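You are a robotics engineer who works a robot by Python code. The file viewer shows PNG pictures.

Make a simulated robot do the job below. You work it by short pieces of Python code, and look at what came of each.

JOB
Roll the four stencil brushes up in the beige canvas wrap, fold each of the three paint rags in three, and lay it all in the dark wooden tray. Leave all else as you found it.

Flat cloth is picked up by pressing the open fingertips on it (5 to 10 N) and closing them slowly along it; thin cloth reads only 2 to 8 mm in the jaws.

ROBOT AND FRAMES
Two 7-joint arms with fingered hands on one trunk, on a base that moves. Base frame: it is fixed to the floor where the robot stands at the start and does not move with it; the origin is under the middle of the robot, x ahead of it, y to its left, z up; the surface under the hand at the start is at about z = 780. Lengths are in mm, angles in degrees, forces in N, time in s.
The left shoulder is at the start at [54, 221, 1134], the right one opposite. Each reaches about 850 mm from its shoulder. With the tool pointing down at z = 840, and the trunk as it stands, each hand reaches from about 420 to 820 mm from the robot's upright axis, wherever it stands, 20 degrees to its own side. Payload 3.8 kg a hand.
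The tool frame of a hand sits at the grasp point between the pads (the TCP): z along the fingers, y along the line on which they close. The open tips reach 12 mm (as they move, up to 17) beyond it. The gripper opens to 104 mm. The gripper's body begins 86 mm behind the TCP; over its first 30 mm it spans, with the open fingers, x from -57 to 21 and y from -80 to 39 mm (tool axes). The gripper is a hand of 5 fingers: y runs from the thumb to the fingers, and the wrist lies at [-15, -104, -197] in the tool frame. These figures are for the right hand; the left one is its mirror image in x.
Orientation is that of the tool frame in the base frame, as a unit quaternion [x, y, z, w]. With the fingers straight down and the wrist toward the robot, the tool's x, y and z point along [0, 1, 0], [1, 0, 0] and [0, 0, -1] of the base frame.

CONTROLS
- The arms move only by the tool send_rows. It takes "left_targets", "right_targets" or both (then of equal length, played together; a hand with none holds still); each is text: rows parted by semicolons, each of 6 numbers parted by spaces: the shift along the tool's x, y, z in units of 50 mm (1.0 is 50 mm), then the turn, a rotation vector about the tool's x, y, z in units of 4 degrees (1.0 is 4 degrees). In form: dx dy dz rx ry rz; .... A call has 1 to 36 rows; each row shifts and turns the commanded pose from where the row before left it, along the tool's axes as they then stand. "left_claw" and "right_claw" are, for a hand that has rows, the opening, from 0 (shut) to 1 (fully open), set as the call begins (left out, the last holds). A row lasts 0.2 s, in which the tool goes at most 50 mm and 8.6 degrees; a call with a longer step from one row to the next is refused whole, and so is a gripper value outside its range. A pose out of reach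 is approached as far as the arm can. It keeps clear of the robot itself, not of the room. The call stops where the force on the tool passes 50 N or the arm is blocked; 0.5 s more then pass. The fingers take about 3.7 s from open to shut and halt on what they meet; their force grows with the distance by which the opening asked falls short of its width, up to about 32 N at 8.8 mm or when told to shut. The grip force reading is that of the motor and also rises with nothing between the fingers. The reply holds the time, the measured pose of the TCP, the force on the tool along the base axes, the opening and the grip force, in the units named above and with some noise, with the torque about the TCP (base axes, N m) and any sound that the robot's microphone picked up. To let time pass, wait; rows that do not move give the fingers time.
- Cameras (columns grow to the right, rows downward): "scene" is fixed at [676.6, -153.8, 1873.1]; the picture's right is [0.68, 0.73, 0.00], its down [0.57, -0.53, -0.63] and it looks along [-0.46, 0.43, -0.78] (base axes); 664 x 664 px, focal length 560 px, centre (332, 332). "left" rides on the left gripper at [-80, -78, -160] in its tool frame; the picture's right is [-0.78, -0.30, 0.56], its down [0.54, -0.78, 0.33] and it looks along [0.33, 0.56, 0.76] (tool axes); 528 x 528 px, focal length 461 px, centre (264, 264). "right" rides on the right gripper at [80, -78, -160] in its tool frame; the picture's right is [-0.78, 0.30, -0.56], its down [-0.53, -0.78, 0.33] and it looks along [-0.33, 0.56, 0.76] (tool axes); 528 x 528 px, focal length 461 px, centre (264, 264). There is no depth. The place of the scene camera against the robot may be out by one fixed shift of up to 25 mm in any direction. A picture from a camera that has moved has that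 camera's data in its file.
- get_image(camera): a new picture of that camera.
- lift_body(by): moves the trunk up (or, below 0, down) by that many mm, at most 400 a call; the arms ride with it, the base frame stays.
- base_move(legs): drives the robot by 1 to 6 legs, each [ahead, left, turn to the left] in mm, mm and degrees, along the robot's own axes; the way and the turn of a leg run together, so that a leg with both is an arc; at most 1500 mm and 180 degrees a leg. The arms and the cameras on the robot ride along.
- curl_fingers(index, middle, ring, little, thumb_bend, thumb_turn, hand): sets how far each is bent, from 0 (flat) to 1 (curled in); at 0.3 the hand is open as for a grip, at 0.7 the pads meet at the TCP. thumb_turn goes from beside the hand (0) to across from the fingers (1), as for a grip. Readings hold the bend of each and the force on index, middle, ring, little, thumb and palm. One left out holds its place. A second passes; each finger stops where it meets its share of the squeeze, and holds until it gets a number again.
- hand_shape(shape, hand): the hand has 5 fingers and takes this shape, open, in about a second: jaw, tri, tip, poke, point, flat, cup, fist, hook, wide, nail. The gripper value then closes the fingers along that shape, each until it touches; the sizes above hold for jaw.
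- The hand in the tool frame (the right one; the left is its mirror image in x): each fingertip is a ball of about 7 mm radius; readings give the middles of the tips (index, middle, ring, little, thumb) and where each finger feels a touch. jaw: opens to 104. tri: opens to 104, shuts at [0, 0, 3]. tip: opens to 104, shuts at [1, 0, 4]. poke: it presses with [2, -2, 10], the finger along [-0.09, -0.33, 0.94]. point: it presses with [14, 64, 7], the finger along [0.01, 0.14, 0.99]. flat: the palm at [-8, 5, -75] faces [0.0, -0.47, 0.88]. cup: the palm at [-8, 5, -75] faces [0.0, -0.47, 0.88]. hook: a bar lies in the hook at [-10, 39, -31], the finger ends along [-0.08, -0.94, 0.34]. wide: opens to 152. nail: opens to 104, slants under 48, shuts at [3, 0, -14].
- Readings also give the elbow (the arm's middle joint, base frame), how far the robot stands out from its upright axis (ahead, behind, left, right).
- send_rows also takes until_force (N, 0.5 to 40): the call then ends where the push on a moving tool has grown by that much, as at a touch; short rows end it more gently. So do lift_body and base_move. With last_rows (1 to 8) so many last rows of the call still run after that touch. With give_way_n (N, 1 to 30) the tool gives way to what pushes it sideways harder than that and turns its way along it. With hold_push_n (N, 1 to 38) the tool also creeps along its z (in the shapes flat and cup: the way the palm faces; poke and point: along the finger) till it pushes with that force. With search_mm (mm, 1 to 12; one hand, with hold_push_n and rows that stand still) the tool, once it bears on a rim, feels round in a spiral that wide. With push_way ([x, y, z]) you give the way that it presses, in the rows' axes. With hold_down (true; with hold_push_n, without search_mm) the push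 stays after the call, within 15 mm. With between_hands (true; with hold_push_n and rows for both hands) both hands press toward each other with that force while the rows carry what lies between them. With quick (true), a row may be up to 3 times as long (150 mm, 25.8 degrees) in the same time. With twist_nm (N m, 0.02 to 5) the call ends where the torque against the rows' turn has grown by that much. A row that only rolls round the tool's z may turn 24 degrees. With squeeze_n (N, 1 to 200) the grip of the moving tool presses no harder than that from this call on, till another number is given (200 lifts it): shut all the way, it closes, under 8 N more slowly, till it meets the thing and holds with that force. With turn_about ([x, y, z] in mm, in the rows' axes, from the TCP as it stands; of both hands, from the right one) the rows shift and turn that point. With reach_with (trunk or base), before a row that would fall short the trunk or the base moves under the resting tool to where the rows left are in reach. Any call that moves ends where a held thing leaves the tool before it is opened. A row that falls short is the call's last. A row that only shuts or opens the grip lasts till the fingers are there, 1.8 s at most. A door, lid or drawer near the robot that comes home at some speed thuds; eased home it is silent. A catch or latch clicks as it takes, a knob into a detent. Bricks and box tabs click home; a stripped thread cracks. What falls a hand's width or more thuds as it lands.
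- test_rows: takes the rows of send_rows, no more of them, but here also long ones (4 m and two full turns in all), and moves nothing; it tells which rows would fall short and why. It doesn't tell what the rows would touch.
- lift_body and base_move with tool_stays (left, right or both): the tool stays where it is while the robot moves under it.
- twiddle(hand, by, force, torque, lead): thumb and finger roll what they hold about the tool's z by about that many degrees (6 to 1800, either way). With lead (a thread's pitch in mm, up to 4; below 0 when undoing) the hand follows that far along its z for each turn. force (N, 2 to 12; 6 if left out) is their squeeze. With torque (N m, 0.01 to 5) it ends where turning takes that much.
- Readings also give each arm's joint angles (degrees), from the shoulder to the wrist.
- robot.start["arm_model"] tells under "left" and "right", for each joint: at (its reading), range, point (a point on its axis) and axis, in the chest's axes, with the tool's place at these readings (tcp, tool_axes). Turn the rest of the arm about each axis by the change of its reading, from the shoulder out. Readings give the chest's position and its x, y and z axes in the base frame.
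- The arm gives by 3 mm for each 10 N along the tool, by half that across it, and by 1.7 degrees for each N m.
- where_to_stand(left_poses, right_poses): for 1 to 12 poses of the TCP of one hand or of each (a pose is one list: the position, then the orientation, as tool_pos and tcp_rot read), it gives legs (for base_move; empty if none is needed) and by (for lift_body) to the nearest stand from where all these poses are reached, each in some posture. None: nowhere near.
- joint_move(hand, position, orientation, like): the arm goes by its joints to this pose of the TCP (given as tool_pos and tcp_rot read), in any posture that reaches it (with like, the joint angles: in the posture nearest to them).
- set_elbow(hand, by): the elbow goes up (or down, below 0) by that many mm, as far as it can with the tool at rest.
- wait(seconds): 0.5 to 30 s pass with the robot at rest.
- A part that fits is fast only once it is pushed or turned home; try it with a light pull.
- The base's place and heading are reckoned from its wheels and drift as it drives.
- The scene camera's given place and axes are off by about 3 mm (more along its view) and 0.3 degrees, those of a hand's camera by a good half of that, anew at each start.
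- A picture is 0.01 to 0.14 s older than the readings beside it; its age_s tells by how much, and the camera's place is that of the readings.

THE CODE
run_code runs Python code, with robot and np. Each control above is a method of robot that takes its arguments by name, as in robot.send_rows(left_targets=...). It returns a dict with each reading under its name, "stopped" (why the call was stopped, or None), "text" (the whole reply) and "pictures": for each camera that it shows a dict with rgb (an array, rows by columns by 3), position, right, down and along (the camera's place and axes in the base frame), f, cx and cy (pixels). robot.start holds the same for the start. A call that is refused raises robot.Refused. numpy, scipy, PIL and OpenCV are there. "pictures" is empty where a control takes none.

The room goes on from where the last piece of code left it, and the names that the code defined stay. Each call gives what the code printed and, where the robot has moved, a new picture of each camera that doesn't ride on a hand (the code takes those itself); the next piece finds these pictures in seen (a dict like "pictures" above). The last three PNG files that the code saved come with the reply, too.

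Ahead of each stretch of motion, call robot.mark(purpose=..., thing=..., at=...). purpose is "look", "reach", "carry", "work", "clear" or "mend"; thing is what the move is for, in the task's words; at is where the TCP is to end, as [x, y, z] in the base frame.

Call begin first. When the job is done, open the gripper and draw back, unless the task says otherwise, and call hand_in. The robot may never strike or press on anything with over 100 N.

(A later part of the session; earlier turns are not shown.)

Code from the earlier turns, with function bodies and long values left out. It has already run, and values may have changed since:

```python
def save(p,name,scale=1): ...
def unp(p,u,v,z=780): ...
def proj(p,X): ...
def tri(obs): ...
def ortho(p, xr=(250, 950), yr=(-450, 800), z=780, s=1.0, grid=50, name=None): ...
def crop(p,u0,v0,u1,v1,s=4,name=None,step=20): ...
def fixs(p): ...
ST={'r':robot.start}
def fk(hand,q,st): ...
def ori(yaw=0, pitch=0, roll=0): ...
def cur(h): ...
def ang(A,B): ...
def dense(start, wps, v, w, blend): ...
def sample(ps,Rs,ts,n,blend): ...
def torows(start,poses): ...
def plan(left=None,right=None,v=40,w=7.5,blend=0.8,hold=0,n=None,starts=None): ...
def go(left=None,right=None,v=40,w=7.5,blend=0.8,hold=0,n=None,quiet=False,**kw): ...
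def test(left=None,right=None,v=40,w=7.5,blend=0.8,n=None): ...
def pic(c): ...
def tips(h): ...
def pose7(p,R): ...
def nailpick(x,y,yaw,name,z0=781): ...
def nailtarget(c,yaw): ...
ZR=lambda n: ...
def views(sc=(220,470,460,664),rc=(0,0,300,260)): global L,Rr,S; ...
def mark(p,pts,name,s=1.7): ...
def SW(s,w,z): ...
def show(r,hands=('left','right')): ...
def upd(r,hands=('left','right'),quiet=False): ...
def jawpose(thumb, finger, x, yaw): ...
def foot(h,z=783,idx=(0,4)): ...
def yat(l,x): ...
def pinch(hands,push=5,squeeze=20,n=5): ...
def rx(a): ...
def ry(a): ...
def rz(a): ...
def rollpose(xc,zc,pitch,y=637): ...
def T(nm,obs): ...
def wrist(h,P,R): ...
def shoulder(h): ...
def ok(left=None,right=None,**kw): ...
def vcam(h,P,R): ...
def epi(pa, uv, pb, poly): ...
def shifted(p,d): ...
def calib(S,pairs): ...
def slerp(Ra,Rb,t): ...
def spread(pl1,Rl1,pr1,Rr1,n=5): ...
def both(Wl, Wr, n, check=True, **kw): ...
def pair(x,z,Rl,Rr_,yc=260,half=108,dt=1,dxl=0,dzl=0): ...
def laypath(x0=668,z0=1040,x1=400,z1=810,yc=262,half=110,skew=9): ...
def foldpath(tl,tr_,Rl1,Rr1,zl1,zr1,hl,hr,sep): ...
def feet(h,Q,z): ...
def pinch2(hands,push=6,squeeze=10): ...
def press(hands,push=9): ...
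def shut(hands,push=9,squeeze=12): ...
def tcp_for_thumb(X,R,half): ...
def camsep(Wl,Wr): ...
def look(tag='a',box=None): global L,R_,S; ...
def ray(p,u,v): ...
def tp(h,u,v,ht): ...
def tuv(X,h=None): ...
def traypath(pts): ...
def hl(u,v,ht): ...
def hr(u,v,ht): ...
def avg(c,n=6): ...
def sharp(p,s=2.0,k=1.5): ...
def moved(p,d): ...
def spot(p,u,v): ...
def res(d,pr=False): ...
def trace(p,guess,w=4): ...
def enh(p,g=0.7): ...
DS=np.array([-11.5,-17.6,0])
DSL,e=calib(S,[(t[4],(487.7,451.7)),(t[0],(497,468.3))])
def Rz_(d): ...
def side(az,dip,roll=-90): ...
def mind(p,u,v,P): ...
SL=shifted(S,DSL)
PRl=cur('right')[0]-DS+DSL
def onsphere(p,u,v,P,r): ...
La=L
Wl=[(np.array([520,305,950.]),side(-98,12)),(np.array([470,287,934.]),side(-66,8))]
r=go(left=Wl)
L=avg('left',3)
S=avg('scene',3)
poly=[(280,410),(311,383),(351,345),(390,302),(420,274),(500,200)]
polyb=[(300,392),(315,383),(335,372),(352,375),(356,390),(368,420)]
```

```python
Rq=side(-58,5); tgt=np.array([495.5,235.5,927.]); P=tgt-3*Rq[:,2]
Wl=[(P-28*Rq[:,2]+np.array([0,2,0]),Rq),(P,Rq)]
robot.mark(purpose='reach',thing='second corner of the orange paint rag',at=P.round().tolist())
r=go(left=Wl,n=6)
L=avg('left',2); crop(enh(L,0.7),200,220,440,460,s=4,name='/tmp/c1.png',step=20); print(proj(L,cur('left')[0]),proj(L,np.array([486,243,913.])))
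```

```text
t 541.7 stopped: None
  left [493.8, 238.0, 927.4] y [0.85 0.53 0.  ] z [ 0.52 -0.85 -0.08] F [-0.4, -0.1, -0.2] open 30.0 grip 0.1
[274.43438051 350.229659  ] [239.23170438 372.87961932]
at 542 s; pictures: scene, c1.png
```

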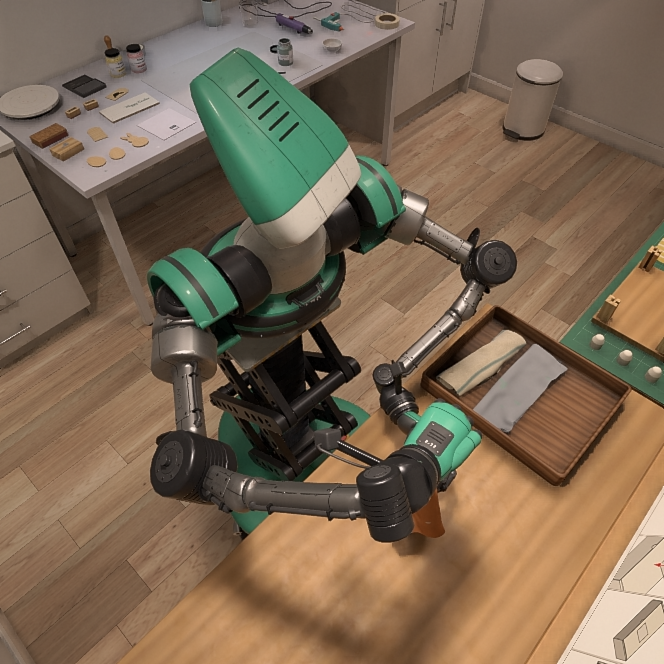

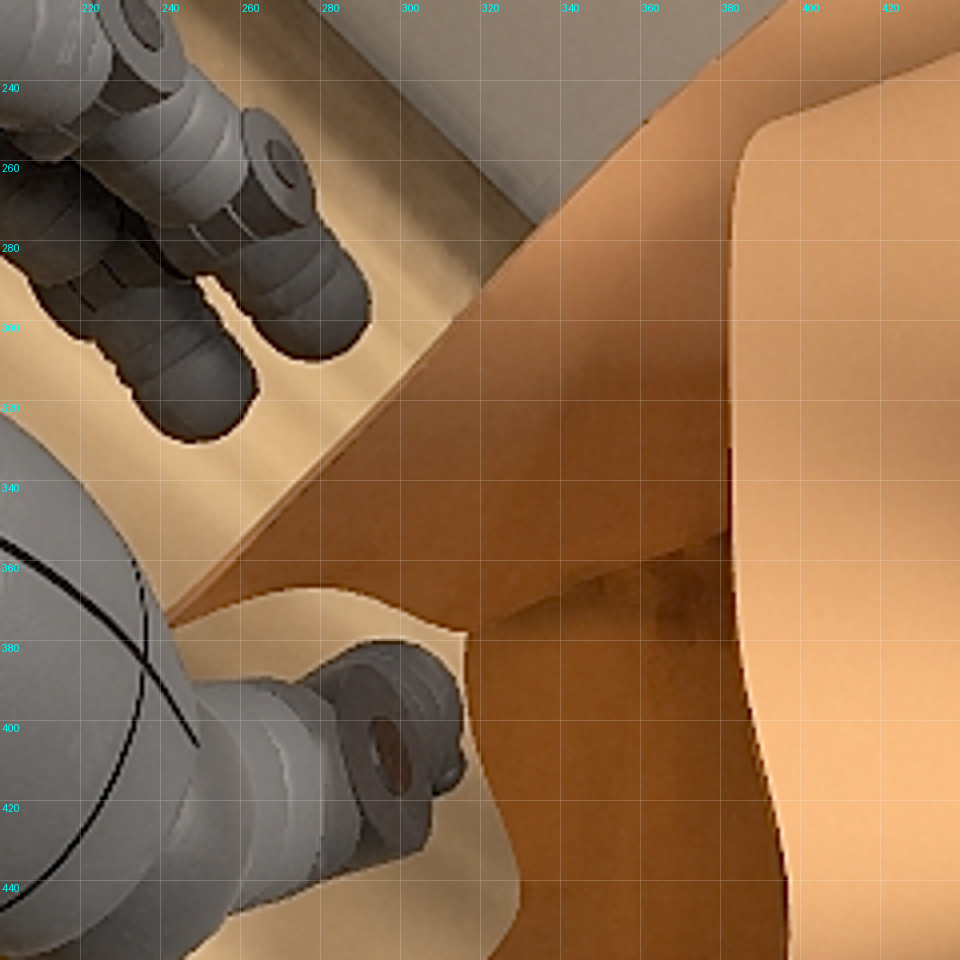

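```python
r=upd(robot.send_rows(left_targets=ZR(4),left_claw=0,squeeze_n=12),['left'])
r=upd(robot.wait(seconds=0.5),['left'],True); print(r['left_fingertips'],r['left_grasp_force'])
L=avg('left',2); crop(enh(L,0.7),200,220,440,460,s=4,name='/tmp/c1.png',step=20)
```

```text
t 544.8 stopped: None
  left [493.6, 238.2, 927.5] y [0.85 0.53 0.  ] z [ 0.52 -0.85 -0.08] F [-0.51, -0.22, 0.27] open 0.0 grip 11.8
[[-9.9, 3.3, 4.1], [9.9, 3.2, 4.8], [25.2, -4.0, -65.2], [37.7, -5.4, -71.1], [1.5, -3.2, 4.7]] 12.2
at 546 s; pictures: scene, c1.png
```

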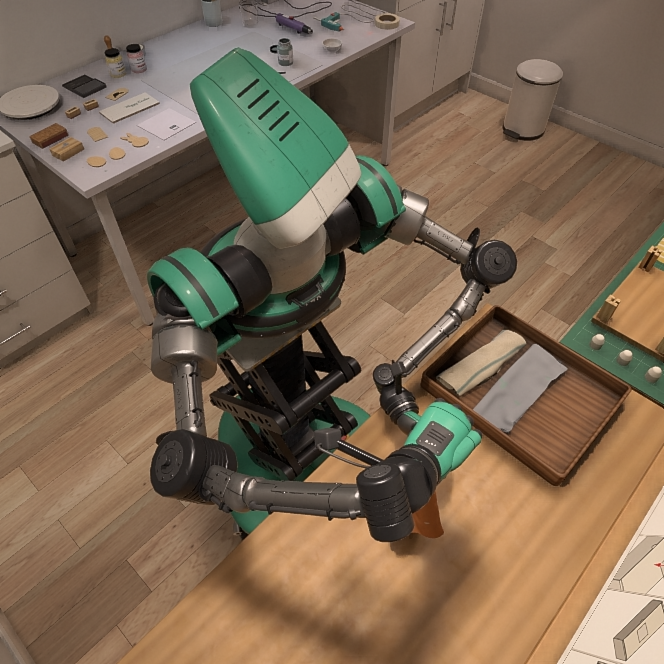

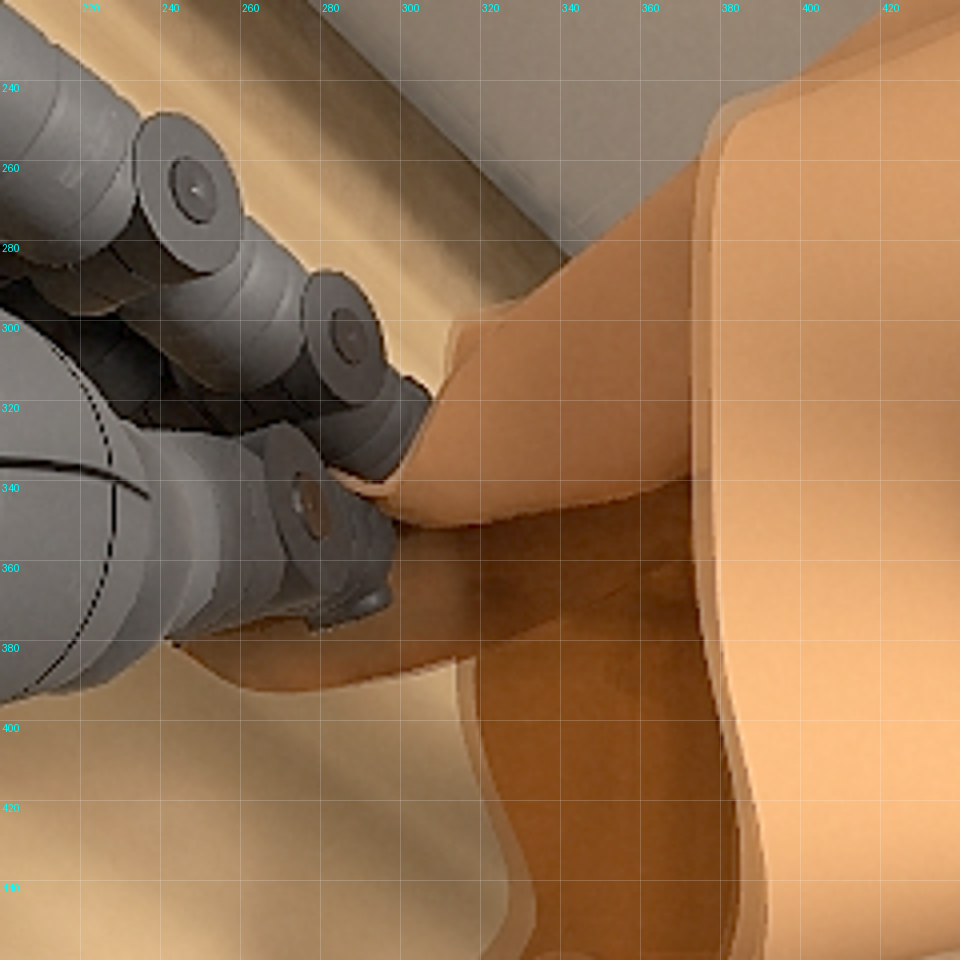

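```python
def palm(az,pt,ro): return ori(az,pt)@Rz_(ro)
Wl=[];Wr=[]
for al,m,Rl_,Rr2,sep in [(30,(508,228,1050),palm(-52,84,-62),ori(92,28),220),(60,(520,230,1060),palm(-42,80,-34),ori(82,35),218),(90,(535,232,1070),palm(-30,76,-4),ori(68,46),218),(118,(548,234,1080),palm(-17,72,26),ori(52,58),216),(142,(556,236,1088),palm(-5,70,52),ori(38,68),214)]:
    d=np.array([0,np.sin(np.radians(al)),-np.cos(np.radians(al))])*sep/2
    Wl.append((np.array(m)+d,Rl_)); Wr.append((np.array(m)-d+DS-DSL,Rr2))
def clear(Wl,Wr):
    pl=[(0,0,0),(-10,35,-40),(15,20,-90),(40,10,-90),(0,-55,-80),(15,-50,-150),(15,-104,-197),(-80,-78,-160),(-40,-85,-175)]
    out=[]
    for a,b in zip(Wl,Wr):
        A=np.array([a[0]+a[1]@np.array(p) for p in pl]); B=np.array([b[0]+b[1]@(np.array(p)*[-1,1,1]) for p in pl])
        D=np.linalg.norm(A[:,None]-B[None],axis=2); i=np.unravel_index(D.argmin(),D.shape); out.append((round(D.min()),int(i[0]),int(i[1])))
    return out
print(clear(Wl,Wr)); print(Wl[-1][0].round(),Wr[-1][0].round())
both(Wl,Wr,24,check='only')
```

```text
[(224, 0, 0), (225, 0, 0), (226, 0, 0), (210, 1, 1), (188, 1, 1)]
[ 556.  302. 1172.] [ 551.  162. 1004.]
left hand would fall short: row 23, 24 (row 23: joint 3, 5 at its end (1 is at the shoulder); short by 5.0 mm and 2.0 degrees; another posture of the arm reaches the last pose; with reach_with the robot looks for a place from which the rows are in reach)
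at 546 s; pictures: scene
```

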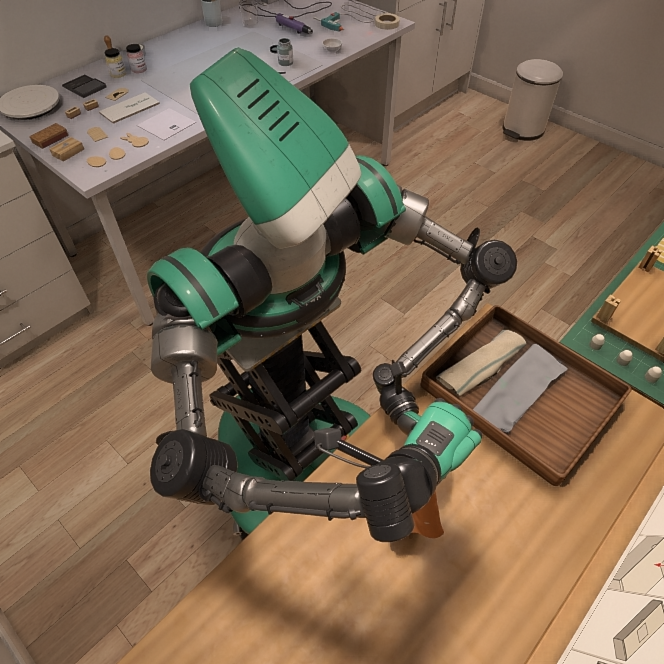

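```python
print(ST['r']['left_joint angles'],ST['r']['left_elbow'],ST['r']['right_joint angles'],robot.start['arm_model']['left']['range'])
def swap(pts,ms):
    Wl=[];Wr=[]
    for (al,Rr2,sep),m,Rl_ in zip([(30,ori(92,28),220),(60,ori(82,35),218),(90,ori(68,46),218),(118,ori(52,58),216),(142,ori(38,68),214)],ms,pts):
        d=np.array([0,np.sin(np.radians(al)),-np.cos(np.radians(al))])*sep/2
        Wl.append((np.array(m)+d,Rl_)); Wr.append((np.array(m)-d+DS-DSL,Rr2))
    return Wl,Wr
msA=[(508,228,1050),(520,230,1060),(535,232,1070),(548,234,1080),(556,236,1088)]
msB=[(515,240,1050),(540,260,1060),(570,280,1070),(595,300,1080),(610,310,1085)]
for nm,pts in {'a':[palm(-54,80,-64),palm(-46,68,-38),palm(-36,58,-8),palm(-24,55,22),palm(-12,55,48)],
               'b':[palm(-56,76,-64),palm(-52,60,-38),palm(-48,48,-8),palm(-38,48,22),palm(-26,52,46)],
               'c':[palm(-52,84,-62),palm(-42,80,-34),palm(-30,76,-4),palm(-17,72,26),palm(-5,70,52)]}.items():
    for mn,ms in (('A',msA),('B',msB)):
        print(nm,mn,end=' '); Wl,Wr=swap(pts,ms); 
        Wl2=Wl+[(Wl[-1][0],palm(10,62,80))]; Wr2=Wr+[Wr[-1]]
        both(Wl2,Wr2,28,check='only')
```

```text
[78.1, 32.2, -107.9, 116.9, 148.9, 71.5, 13.0] [292.0, 663.0, 1036.0] [91.1, 36.9, -48.0, 72.7, 127.6, -91.3, -52.8] [[-66.0, 170.0], [-23.0, 147.0], [-147.0, 147.0], [2.0, 144.0], [-164.0, 164.0], [-115.0, 115.0], [-172.0, 172.0]]
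a A left hand would fall short: row 24, 25, 26, 27, 28 (row 24: joint 3, 5 at its end (1 is at the shoulder); short by 5.0 mm and 6.0 degrees; another posture of the arm reaches the last pose; with reach_with the robot looks for a place from which the rows are in reach)
a B left hand would fall short: row 26, 27, 28 (row 26: joint 3, 5 at its end (1 is at the shoulder); short by 1.0 mm and 5.0 degrees; another posture of the arm reaches the last pose; with reach_with the robot looks for a place from which the rows are in reach)
b A left hand would fall short: row 26, 27, 28 (row 26: joint 1, 3, 5 at its end (1 is at the shoulder); short by 1.0 mm and 4.0 degrees; another posture of the arm reaches the last pose; with reach_with the robot looks for a place from which the rows are in reach)
b B every row is in reach
c A left hand would fall short: row 23, 24, 25, 26, 27, 28 (row 23: joint 3, 5 at its end (1 is at the shoulder); short by 10.0 mm and 5.0 degrees; another posture of the arm reaches the last pose; with reach_with the robot looks for a place from which the rows are in reach)
c B left hand would fall short: row 26, 27, 28 (row 26: joint 3, 5 at its end (1 is at the shoulder); short by 2.0 mm and 6.0 degrees; another posture of the arm reaches the last pose; with reach_with the robot looks for a place from which the rows are in reach)
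at 546 s; pictures: scene
```

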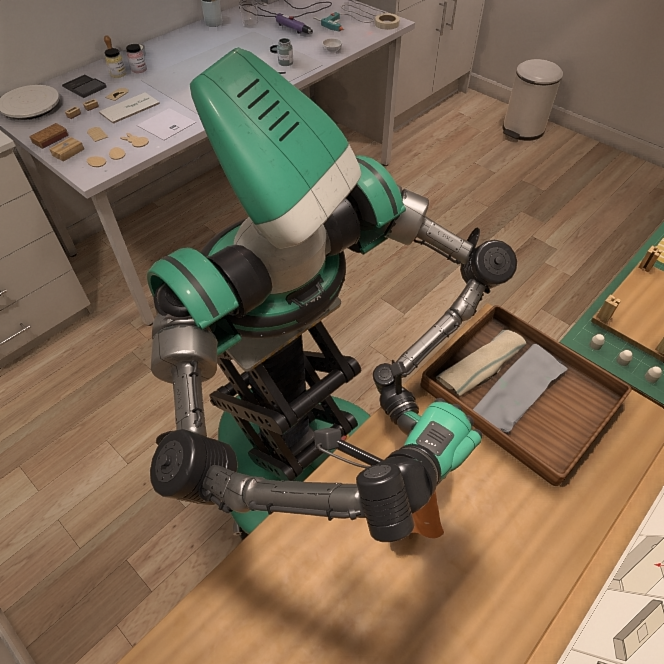

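```python
def rows_for(Wl,Wr,n):
    k={}
    for h,W in (('left',Wl),('right',Wr)):
        if W is None: continue
        s=cur(h); ps=np.array([s[0]]+[np.array(w[0],float) for w in W]); Rs=[s[1]]+[w[1] for w in W]
        ts=np.r_[0,np.cumsum([w[2] if len(w)>2 else 1 for w in W])]; ts=ts*n/ts[-1]
        k[h+'_targets']=torows(s,sample(ps,Rs,ts,n,0.8))
    return k
ms=[(510,232,1050),(525,240,1060),(545,248,1070),(560,255,1080),(570,260,1088)]
res_=[]
for az in (-40,-52,-64,-76):
    pts=[palm(-55,84,-60),palm(az,76,-25),palm(az,48,-5),palm(az+6,30,12),palm(az/2,38,38)]
    Wl,Wr=swap(pts,ms)
    Wl2=Wl+[(Wl[-1][0],palm(15,62,85),1.5),(np.array([560,380,1060.]),ori(-10,10),2.5)]
    t=robot.test_rows(**rows_for(Wl2,None,36))
    print(az,t['text'].split('\n')[0][:200]); 
print([k for k in t.keys()][:40])
```

```text
-40 left hand would fall short: row 15, 16, 17, 21 (row 15: joint 3, 5 at its end (1 is at the shoulder); short by 16.0 mm and 6.0 degrees; another posture of the arm reaches the last pose; with reach_wit
-52 every row is in reach
-64 every row is in reach
-76 every row is in reach
['stopped', 'text', 'every row is in reach', 'left fingertips at the last pose, as now bent (base frame)', 'pictures']
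at 546 s; pictures: scene
```

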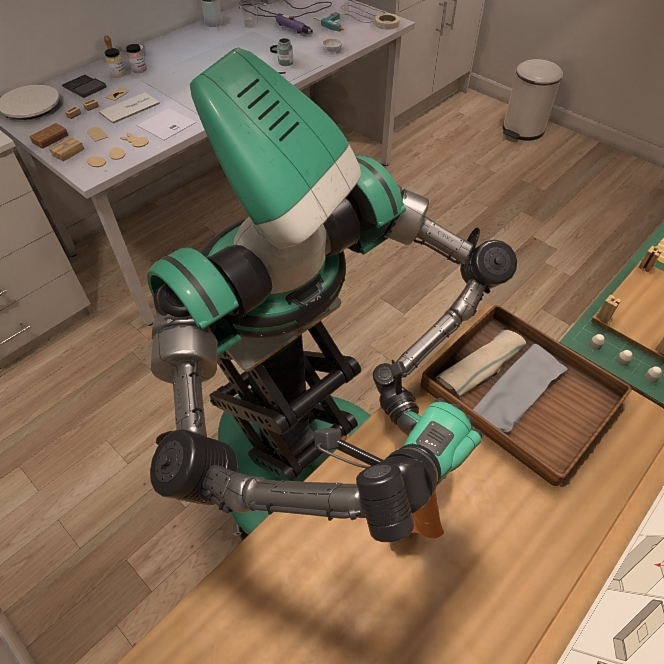

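```python
az=-60
pts=[palm(-55,84,-60),palm(az,76,-25),palm(az,48,-5),palm(az+6,30,12),palm(-28,40,40)]
Wl,Wr=swap(pts,ms); print(clear(Wl,Wr))
robot.mark(purpose='work',thing='open out the orange paint rag',at=Wl[-1][0].round().tolist())
r=both(Wl,Wr,24)
if r is not None:
    print(r['left_joint angles'],r['left_elbow'],r['right_joint angles'],r['left_fingertips'])
    robot.wait(seconds=0.5); look(box=(300,330,600,630))
```

```text
[(224, 0, 0), (225, 0, 0), (226, 0, 0), (212, 0, 1), (193, 0, 1)]
t 551.7 stopped: None
  left [569.1, 325.9, 1172.7] y [ 0.22 -0.84  0.5 ] z [ 0.57 -0.3  -0.77] F [-0.3, 0.0, -0.1] open 0.0 grip 12.7
  right [565.3, 186.0, 1004.3] y [0.3  0.23 0.93] z [ 0.73  0.57 -0.37] F [0.0, 0.7, 0.7] open 0.0 grip 11.8
[158.4, 35.0, -140.5, 104.7, 18.0, 8.8, 87.4] [195.9, 685.8, 1341.0] [19.1, 40.3, -17.5, 111.7, 134.4, -10.9, -88.2] [[-9.1, 3.8, 4.4], [6.3, 3.9, 6.3], [25.2, -4.0, -65.2], [37.7, -5.4, -71.1], [-0.3, -2.7, 3.3]]
at 553 s; pictures: scene, s.png, h.png
```

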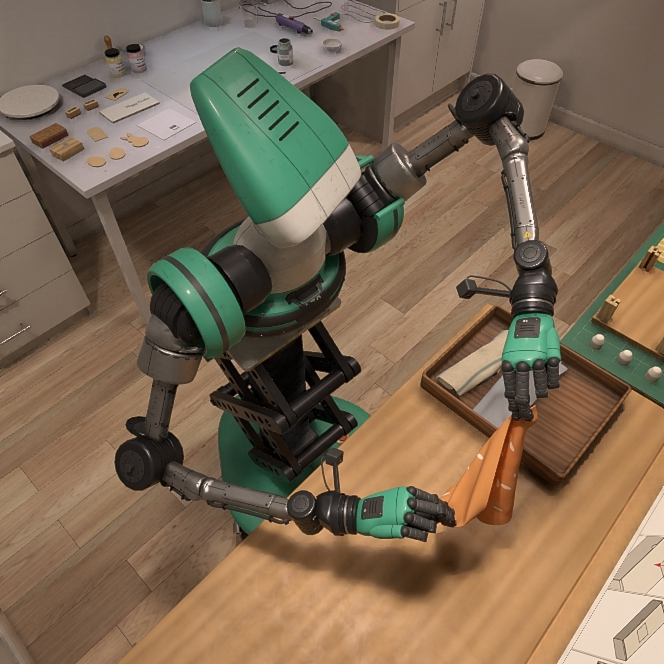

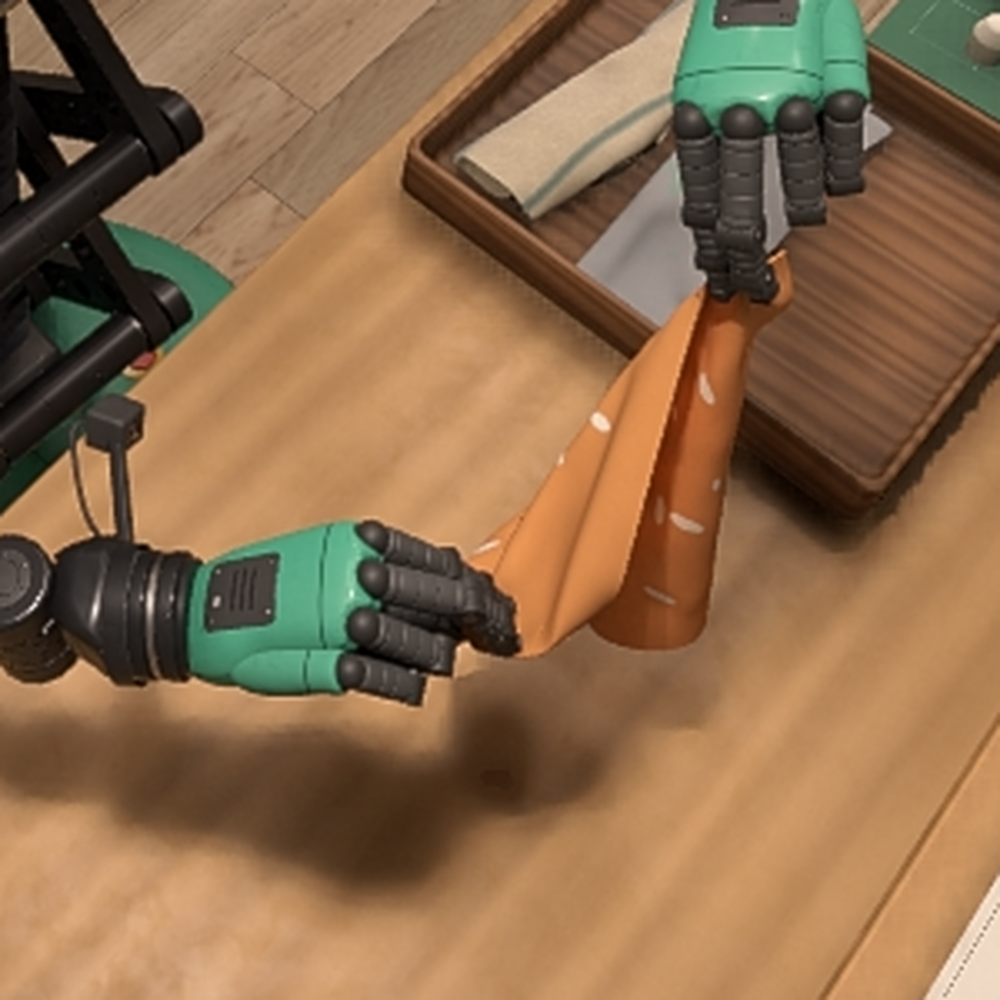

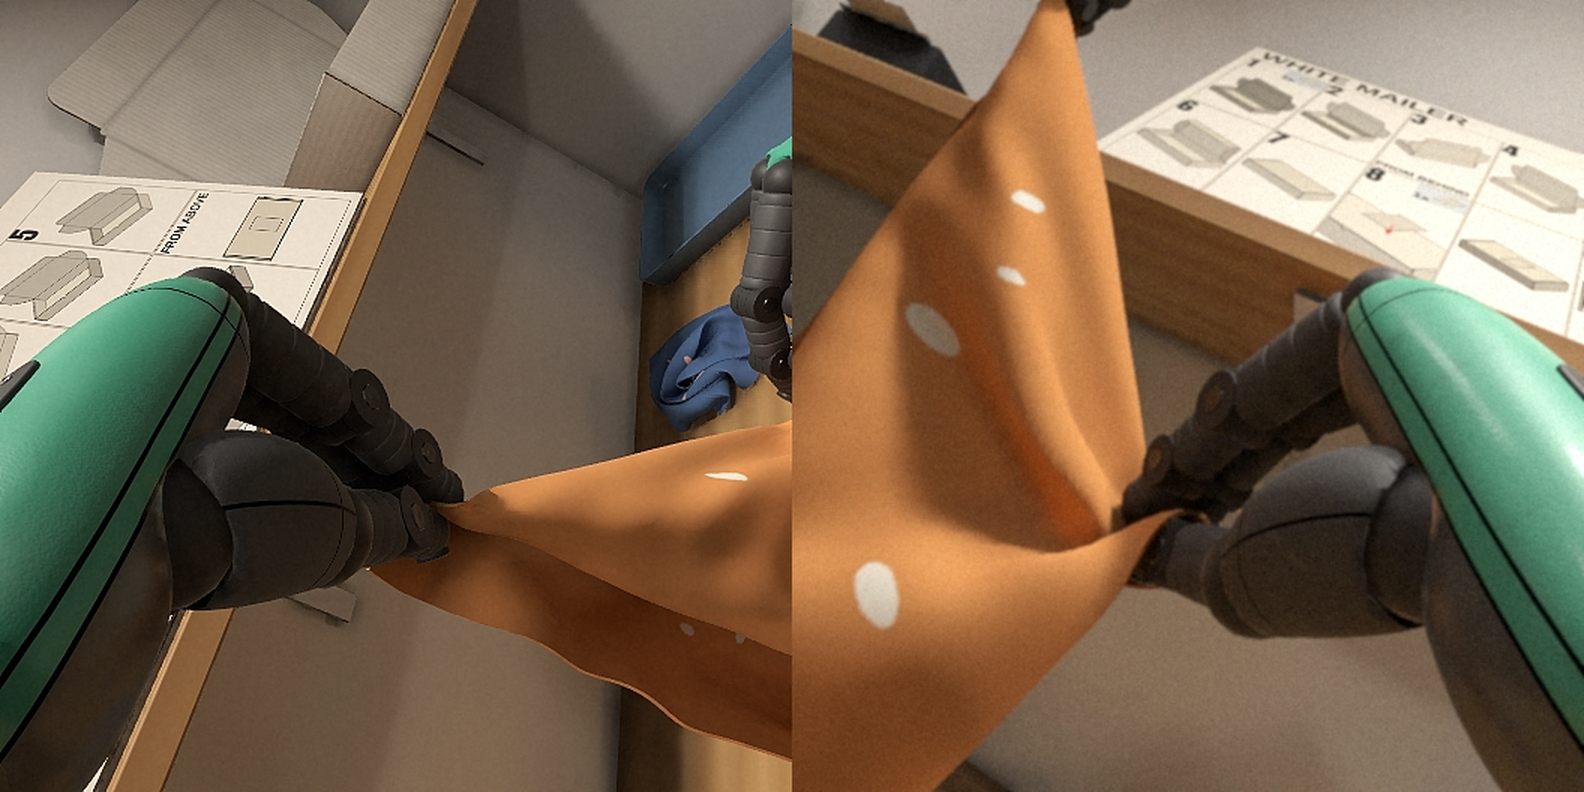

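```python
robot.mark(purpose='reach',thing='neighbouring corner of the orange paint rag',at=[560,300,920])
r=upd(robot.send_rows(right_targets=ZR(3),right_claw=0.3),['right'])
p,Rq=cur('right')
W=[(p-35*Rq[:,2]+np.array([0,0,-18]),ori(40,55))]
print(ok(right=W))
r=go(right=W,n=5); print(r['right_joint angles'])
robot.wait(seconds=1.0); look(box=(330,360,600,630))
```

```text
t 554.2 stopped: None
  right [565.3, 186.0, 1004.4] y [0.3  0.23 0.93] z [ 0.73  0.57 -0.38] F [0.0, 0.48, 0.56] open 29.6 grip 0.1
(True, 'every row is in reach')
t 556.2 stopped: None
  right [539.9, 165.8, 999.1] y [0.44 0.37 0.82] z [ 0.63  0.53 -0.57] F [0.0, 0.5, 0.4] open 29.6 grip 0.1
[30.1, 66.0, -32.5, 118.6, 138.6, -2.3, -72.5]
at 559 s; pictures: scene, s.png, h.png
```

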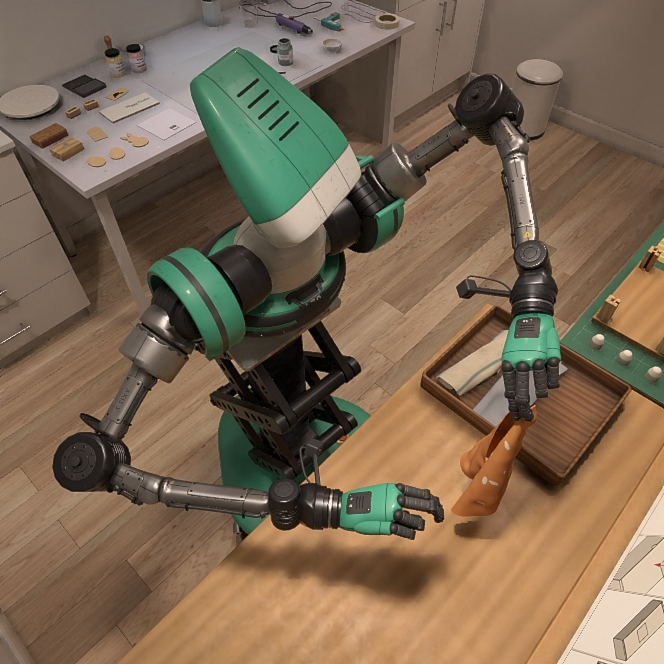

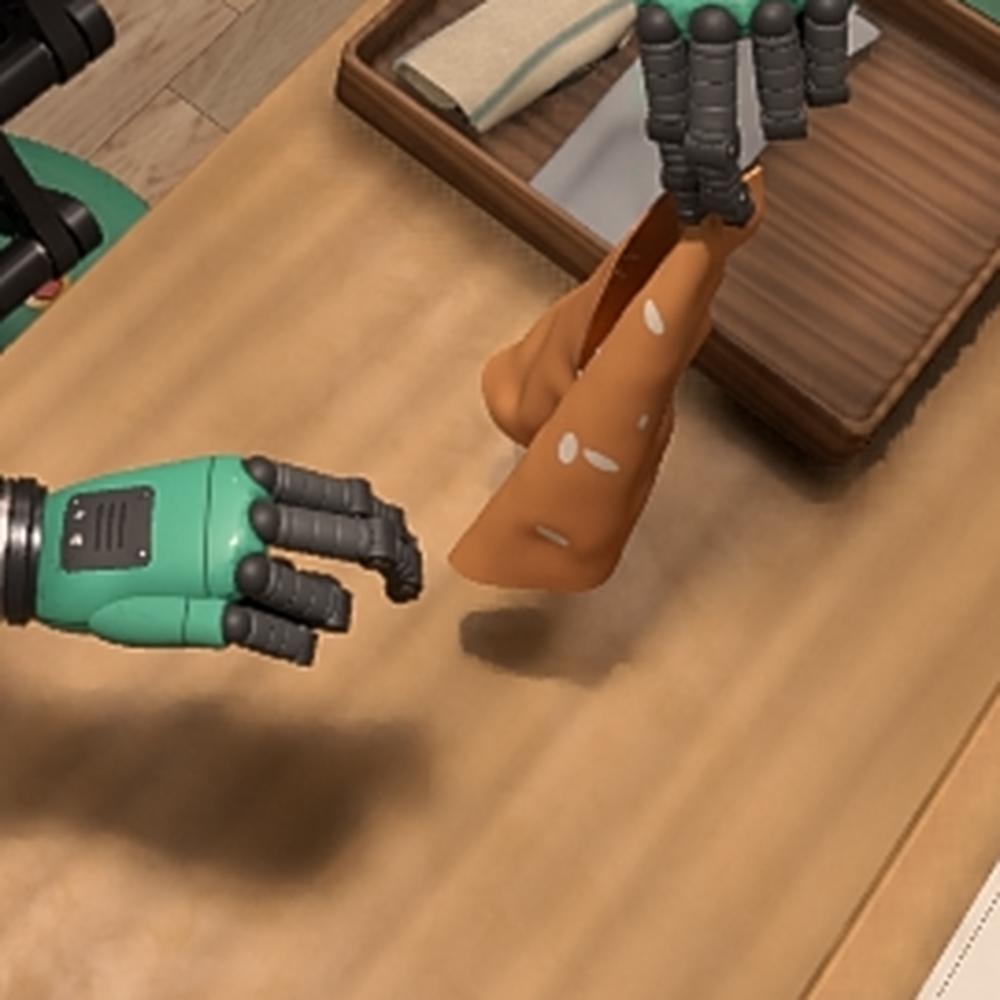

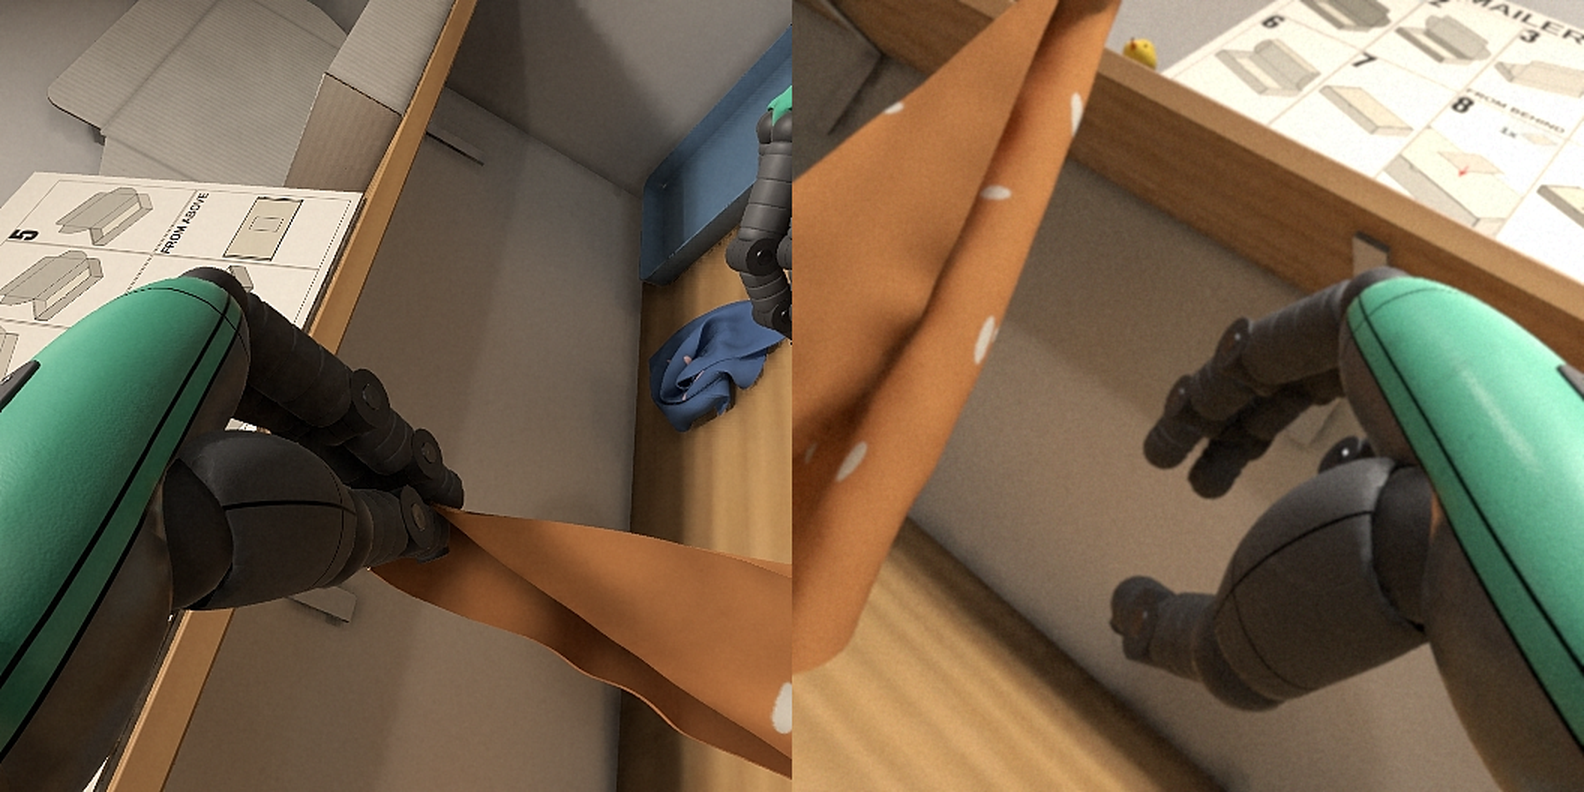

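```python
S=avg('scene',6); R_=avg('right',4); L=avg('left',2); SR=shifted(S,DS)
crop(enh(sharp(S,1.0,0.8),0.85),440,400,545,530,s=9,name='/tmp/c1.png',step=10)
crop(enh(sharp(R_),0.8),0,0,240,480,s=2.4,name='/tmp/c2.png',step=20)
PLr=cur('left')[0]-DSL+DS; print(PLr,proj(SR,PLr),proj(R_,PLr))
```

```text
[ 563.92067782  317.88070045 1172.6       ] [523.89297997 408.28528774] [235.10292232 -46.92158089]
at 560 s; pictures: c1.png, c2.png
```

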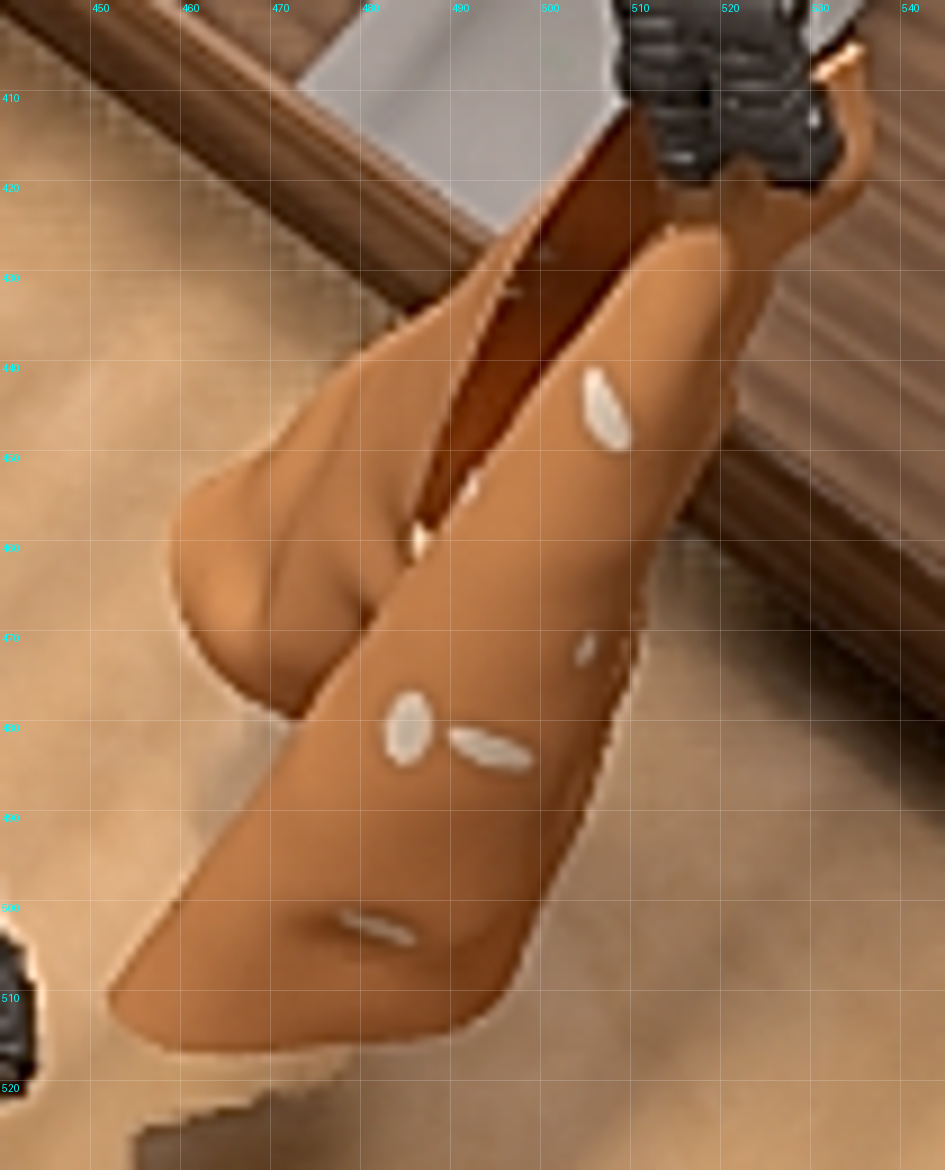

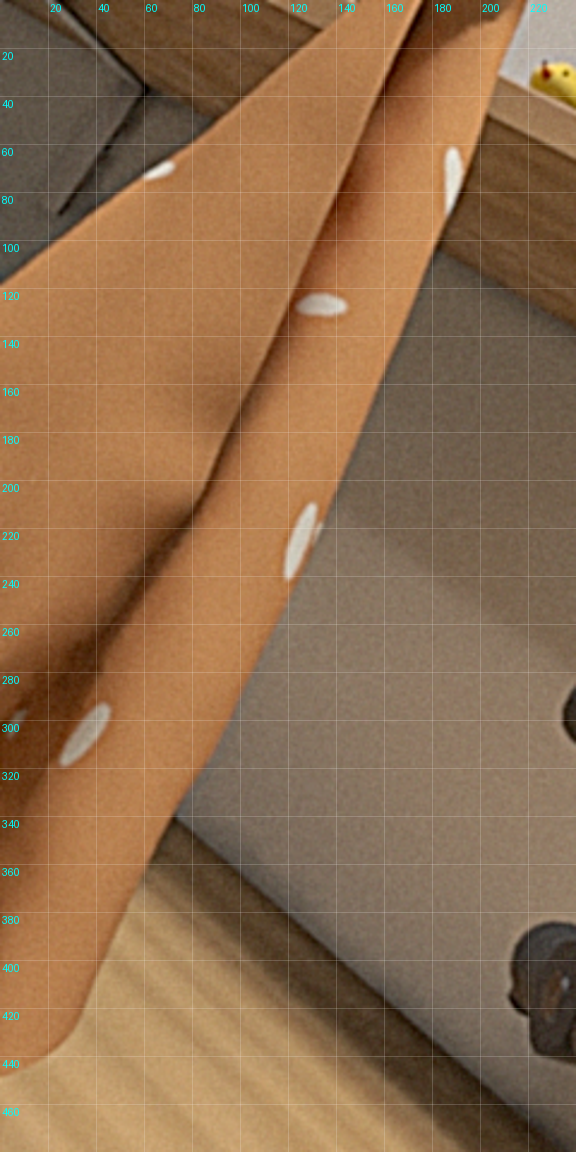

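```python
Wl=[(np.array([565,315,1176.]),palm(-28,72,0)),(np.array([565,300,1180.]),palm(-28,80,-58))]
Wr=[(np.array([520,150,975.]),palm(42,38,35)),(np.array([500,140,945.]),palm(42,70,88))]
print(clear(Wl,Wr))
both(Wl,Wr,18,check='only')
# follow-up poses as a check of the arms' postures
Wl2=Wl+[(np.array([560,330,1150.]),palm(-30,60,-20)),(np.array([560,380,1080.]),ori(-18,15))]
Wr2=Wr+[(np.array([585,235,940.]),palm(45,82,90)),(np.array([560,140,1060.]),ori(18,15))]
print(robot.test_rows(**rows_for(Wl2,Wr2,36))['text'][:500])
```

```text
[(181, 7, 7), (222, 6, 7)]
every row is in reach
every row is in reach
left fingertips at the last pose, as now bent (base frame): [[563.0, 370.0, 1077.0], [568.0, 385.0, 1075.0], [549.0, 410.0, 1143.0], [549.0, 423.0, 1147.0], [559.0, 381.0, 1075.0]]
right fingertips at the last pose, as now bent (base frame): [[579.0, 156.0, 1062.0], [583.0, 139.0, 1062.0], [547.0, 110.0, 1113.0], [548.0, 99.0, 1118.0], [539.0, 134.0, 1052.0]]
at 560 s; pictures: scene
```

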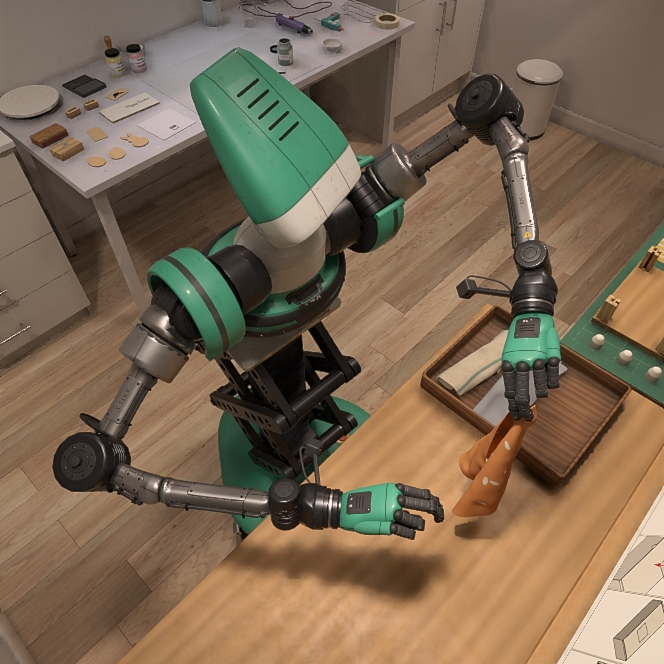

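```python
robot.mark(purpose='reach',thing='neighbouring corner of the orange paint rag',at=[585,235,935])
r=both(Wl,Wr,18)
print(r['left_joint angles'],r['left_elbow'],r['right_joint angles'],r['right_elbow'],r['left_fingertips'])
robot.wait(seconds=1.0); look(box=(330,360,600,630))
```

```text
t 565.3 stopped: None
  left [565.1, 300.5, 1178.7] y [0.48 0.7  0.53] z [ 0.87 -0.46 -0.18] F [-0.4, 0.2, 0.3] open 0.0 grip 12.3
  right [499.8, 140.1, 945.1] y [ 0.68 -0.73  0.04] z [ 0.7   0.63 -0.34] F [-0.1, 0.1, 0.1] open 29.6 grip 0.0
[86.2, 29.4, -77.0, 119.5, -16.8, -90.4, 136.0] [312.9, 648.9, 1086.1] [-5.5, 7.4, -1.9, 136.1, 4.2, -45.9, 79.3] [-6.0, 59.0, 850.1] [[-9.1, 5.0, 4.8], [8.3, 0.7, 3.7], [25.2, -4.0, -65.2], [37.7, -5.4, -71.1], [-1.8, -3.6, 3.7]]
at 568 s; pictures: scene, s.png, h.png
```

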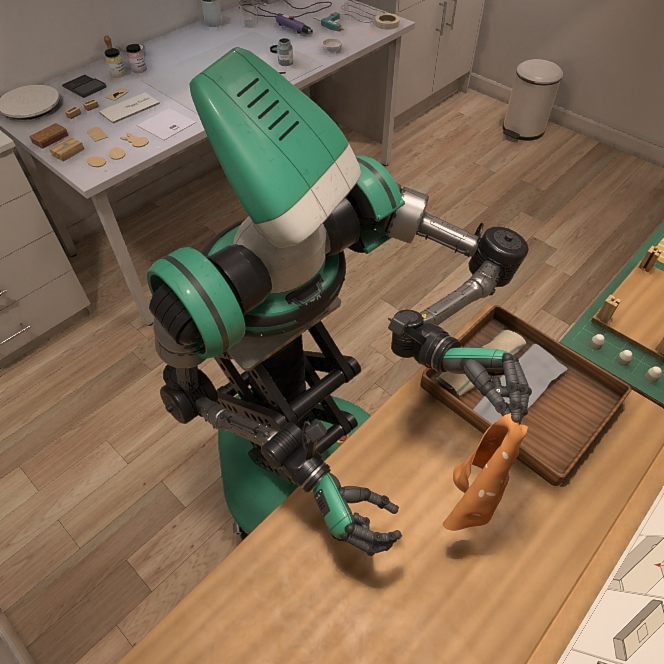

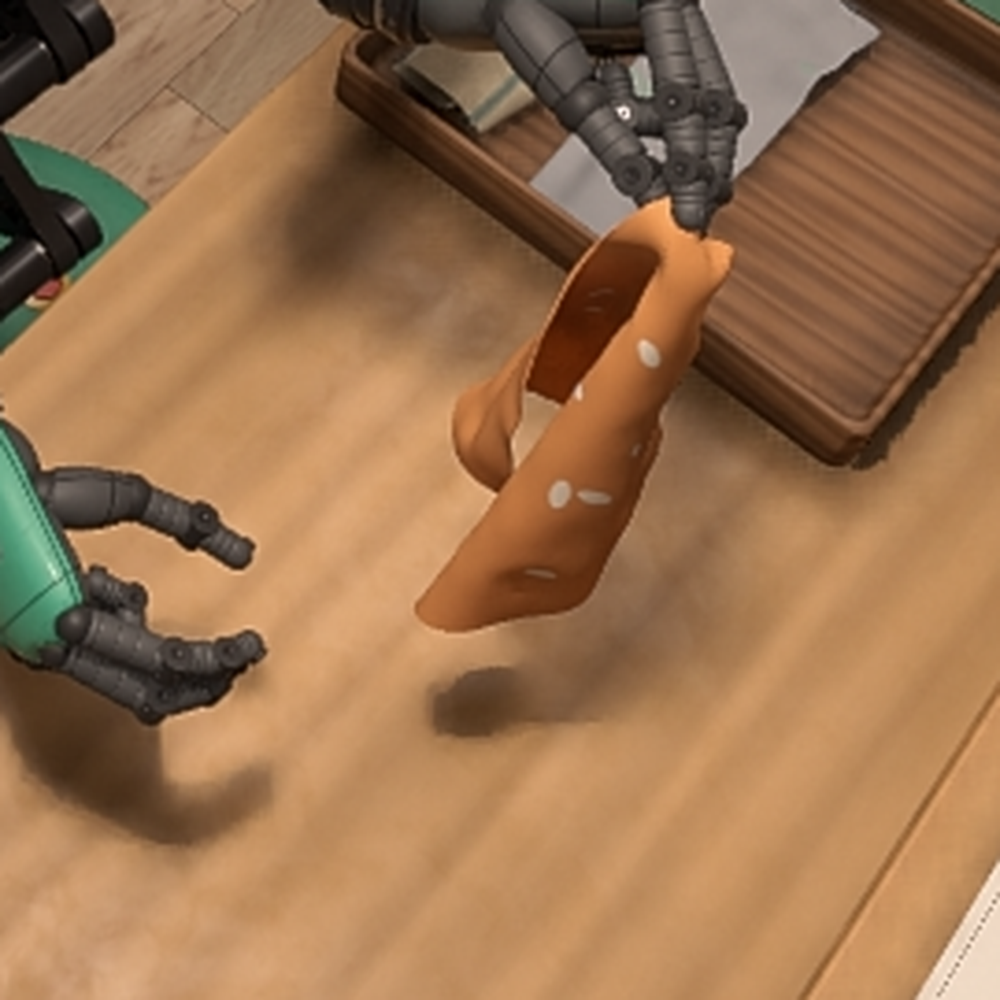

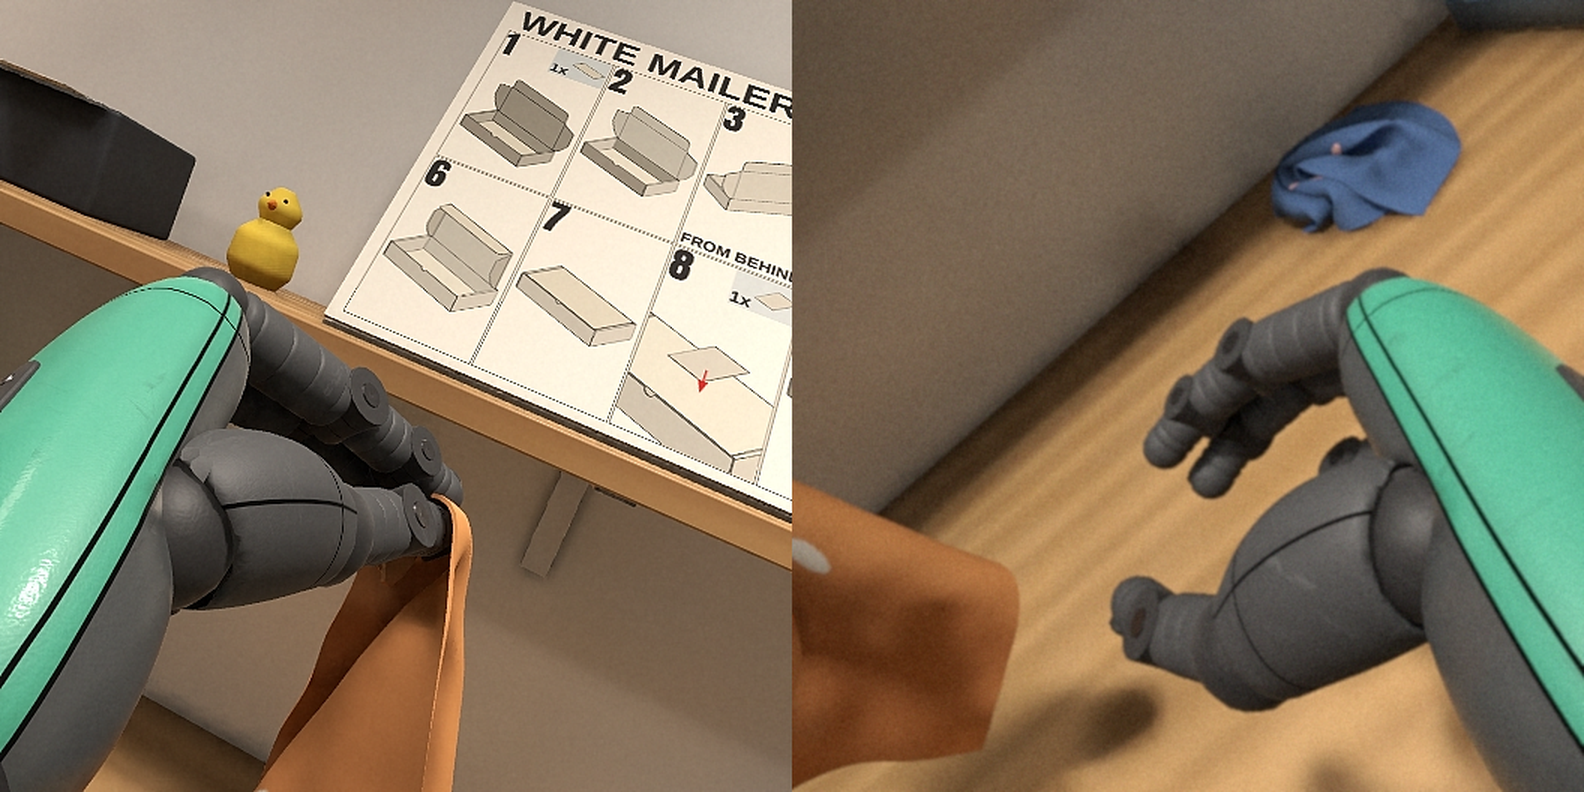

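```python
S=avg('scene',6); R_=avg('right',4); L=avg('left',2); SR=shifted(S,DS); SL=shifted(S,DSL); Rblue1=R_
crop(enh(sharp(S,1.0,0.8),0.85),430,400,540,540,s=8,name='/tmp/c1.png',step=10)
crop(enh(L,0.8),160,310,340,528,s=4.5,name='/tmp/c2.png',step=20)
PLl=cur('left')[0]; PLr=PLl-DSL+DS
for uv in [(442.5,524),(450,530)]:
    for b_ in [(150,392),(140,450),(127,500)]:
        X=T(str(uv)+str(b_),[(SR,*uv),(R_,*b_)]); print('   ',np.linalg.norm(X-PLr).round())
T('spot',[(SR,481,493.5),(R_,10,370)])
```

```text
(442.5, 524)(150, 392) [559. 204. 917.] [[1.0, -1.5], [5.5, -2.8]]
    276.0
(442.5, 524)(140, 450) [553. 223. 893.] [[3.3, -6.0], [19.7, -12.1]]
    294.0
(442.5, 524)(127, 500) [547. 239. 875.] [[4.8, -10.7], [33.0, -23.9]]
    308.0
(450, 530)(150, 392) [573. 210. 907.] [[1.1, -1.7], [5.7, -2.9]]
    285.0
(450, 530)(140, 450) [567. 230. 880.] [[3.5, -6.5], [19.8, -12.2]]
    305.0
(450, 530)(127, 500) [561. 247. 861.] [[5.0, -11.5], [33.1, -24.2]]
    321.0
spot [580. 258. 974.] [[-1.4, 3.8], [-13.2, 6.3]]
at 569 s; pictures: c1.png, c2.png
```

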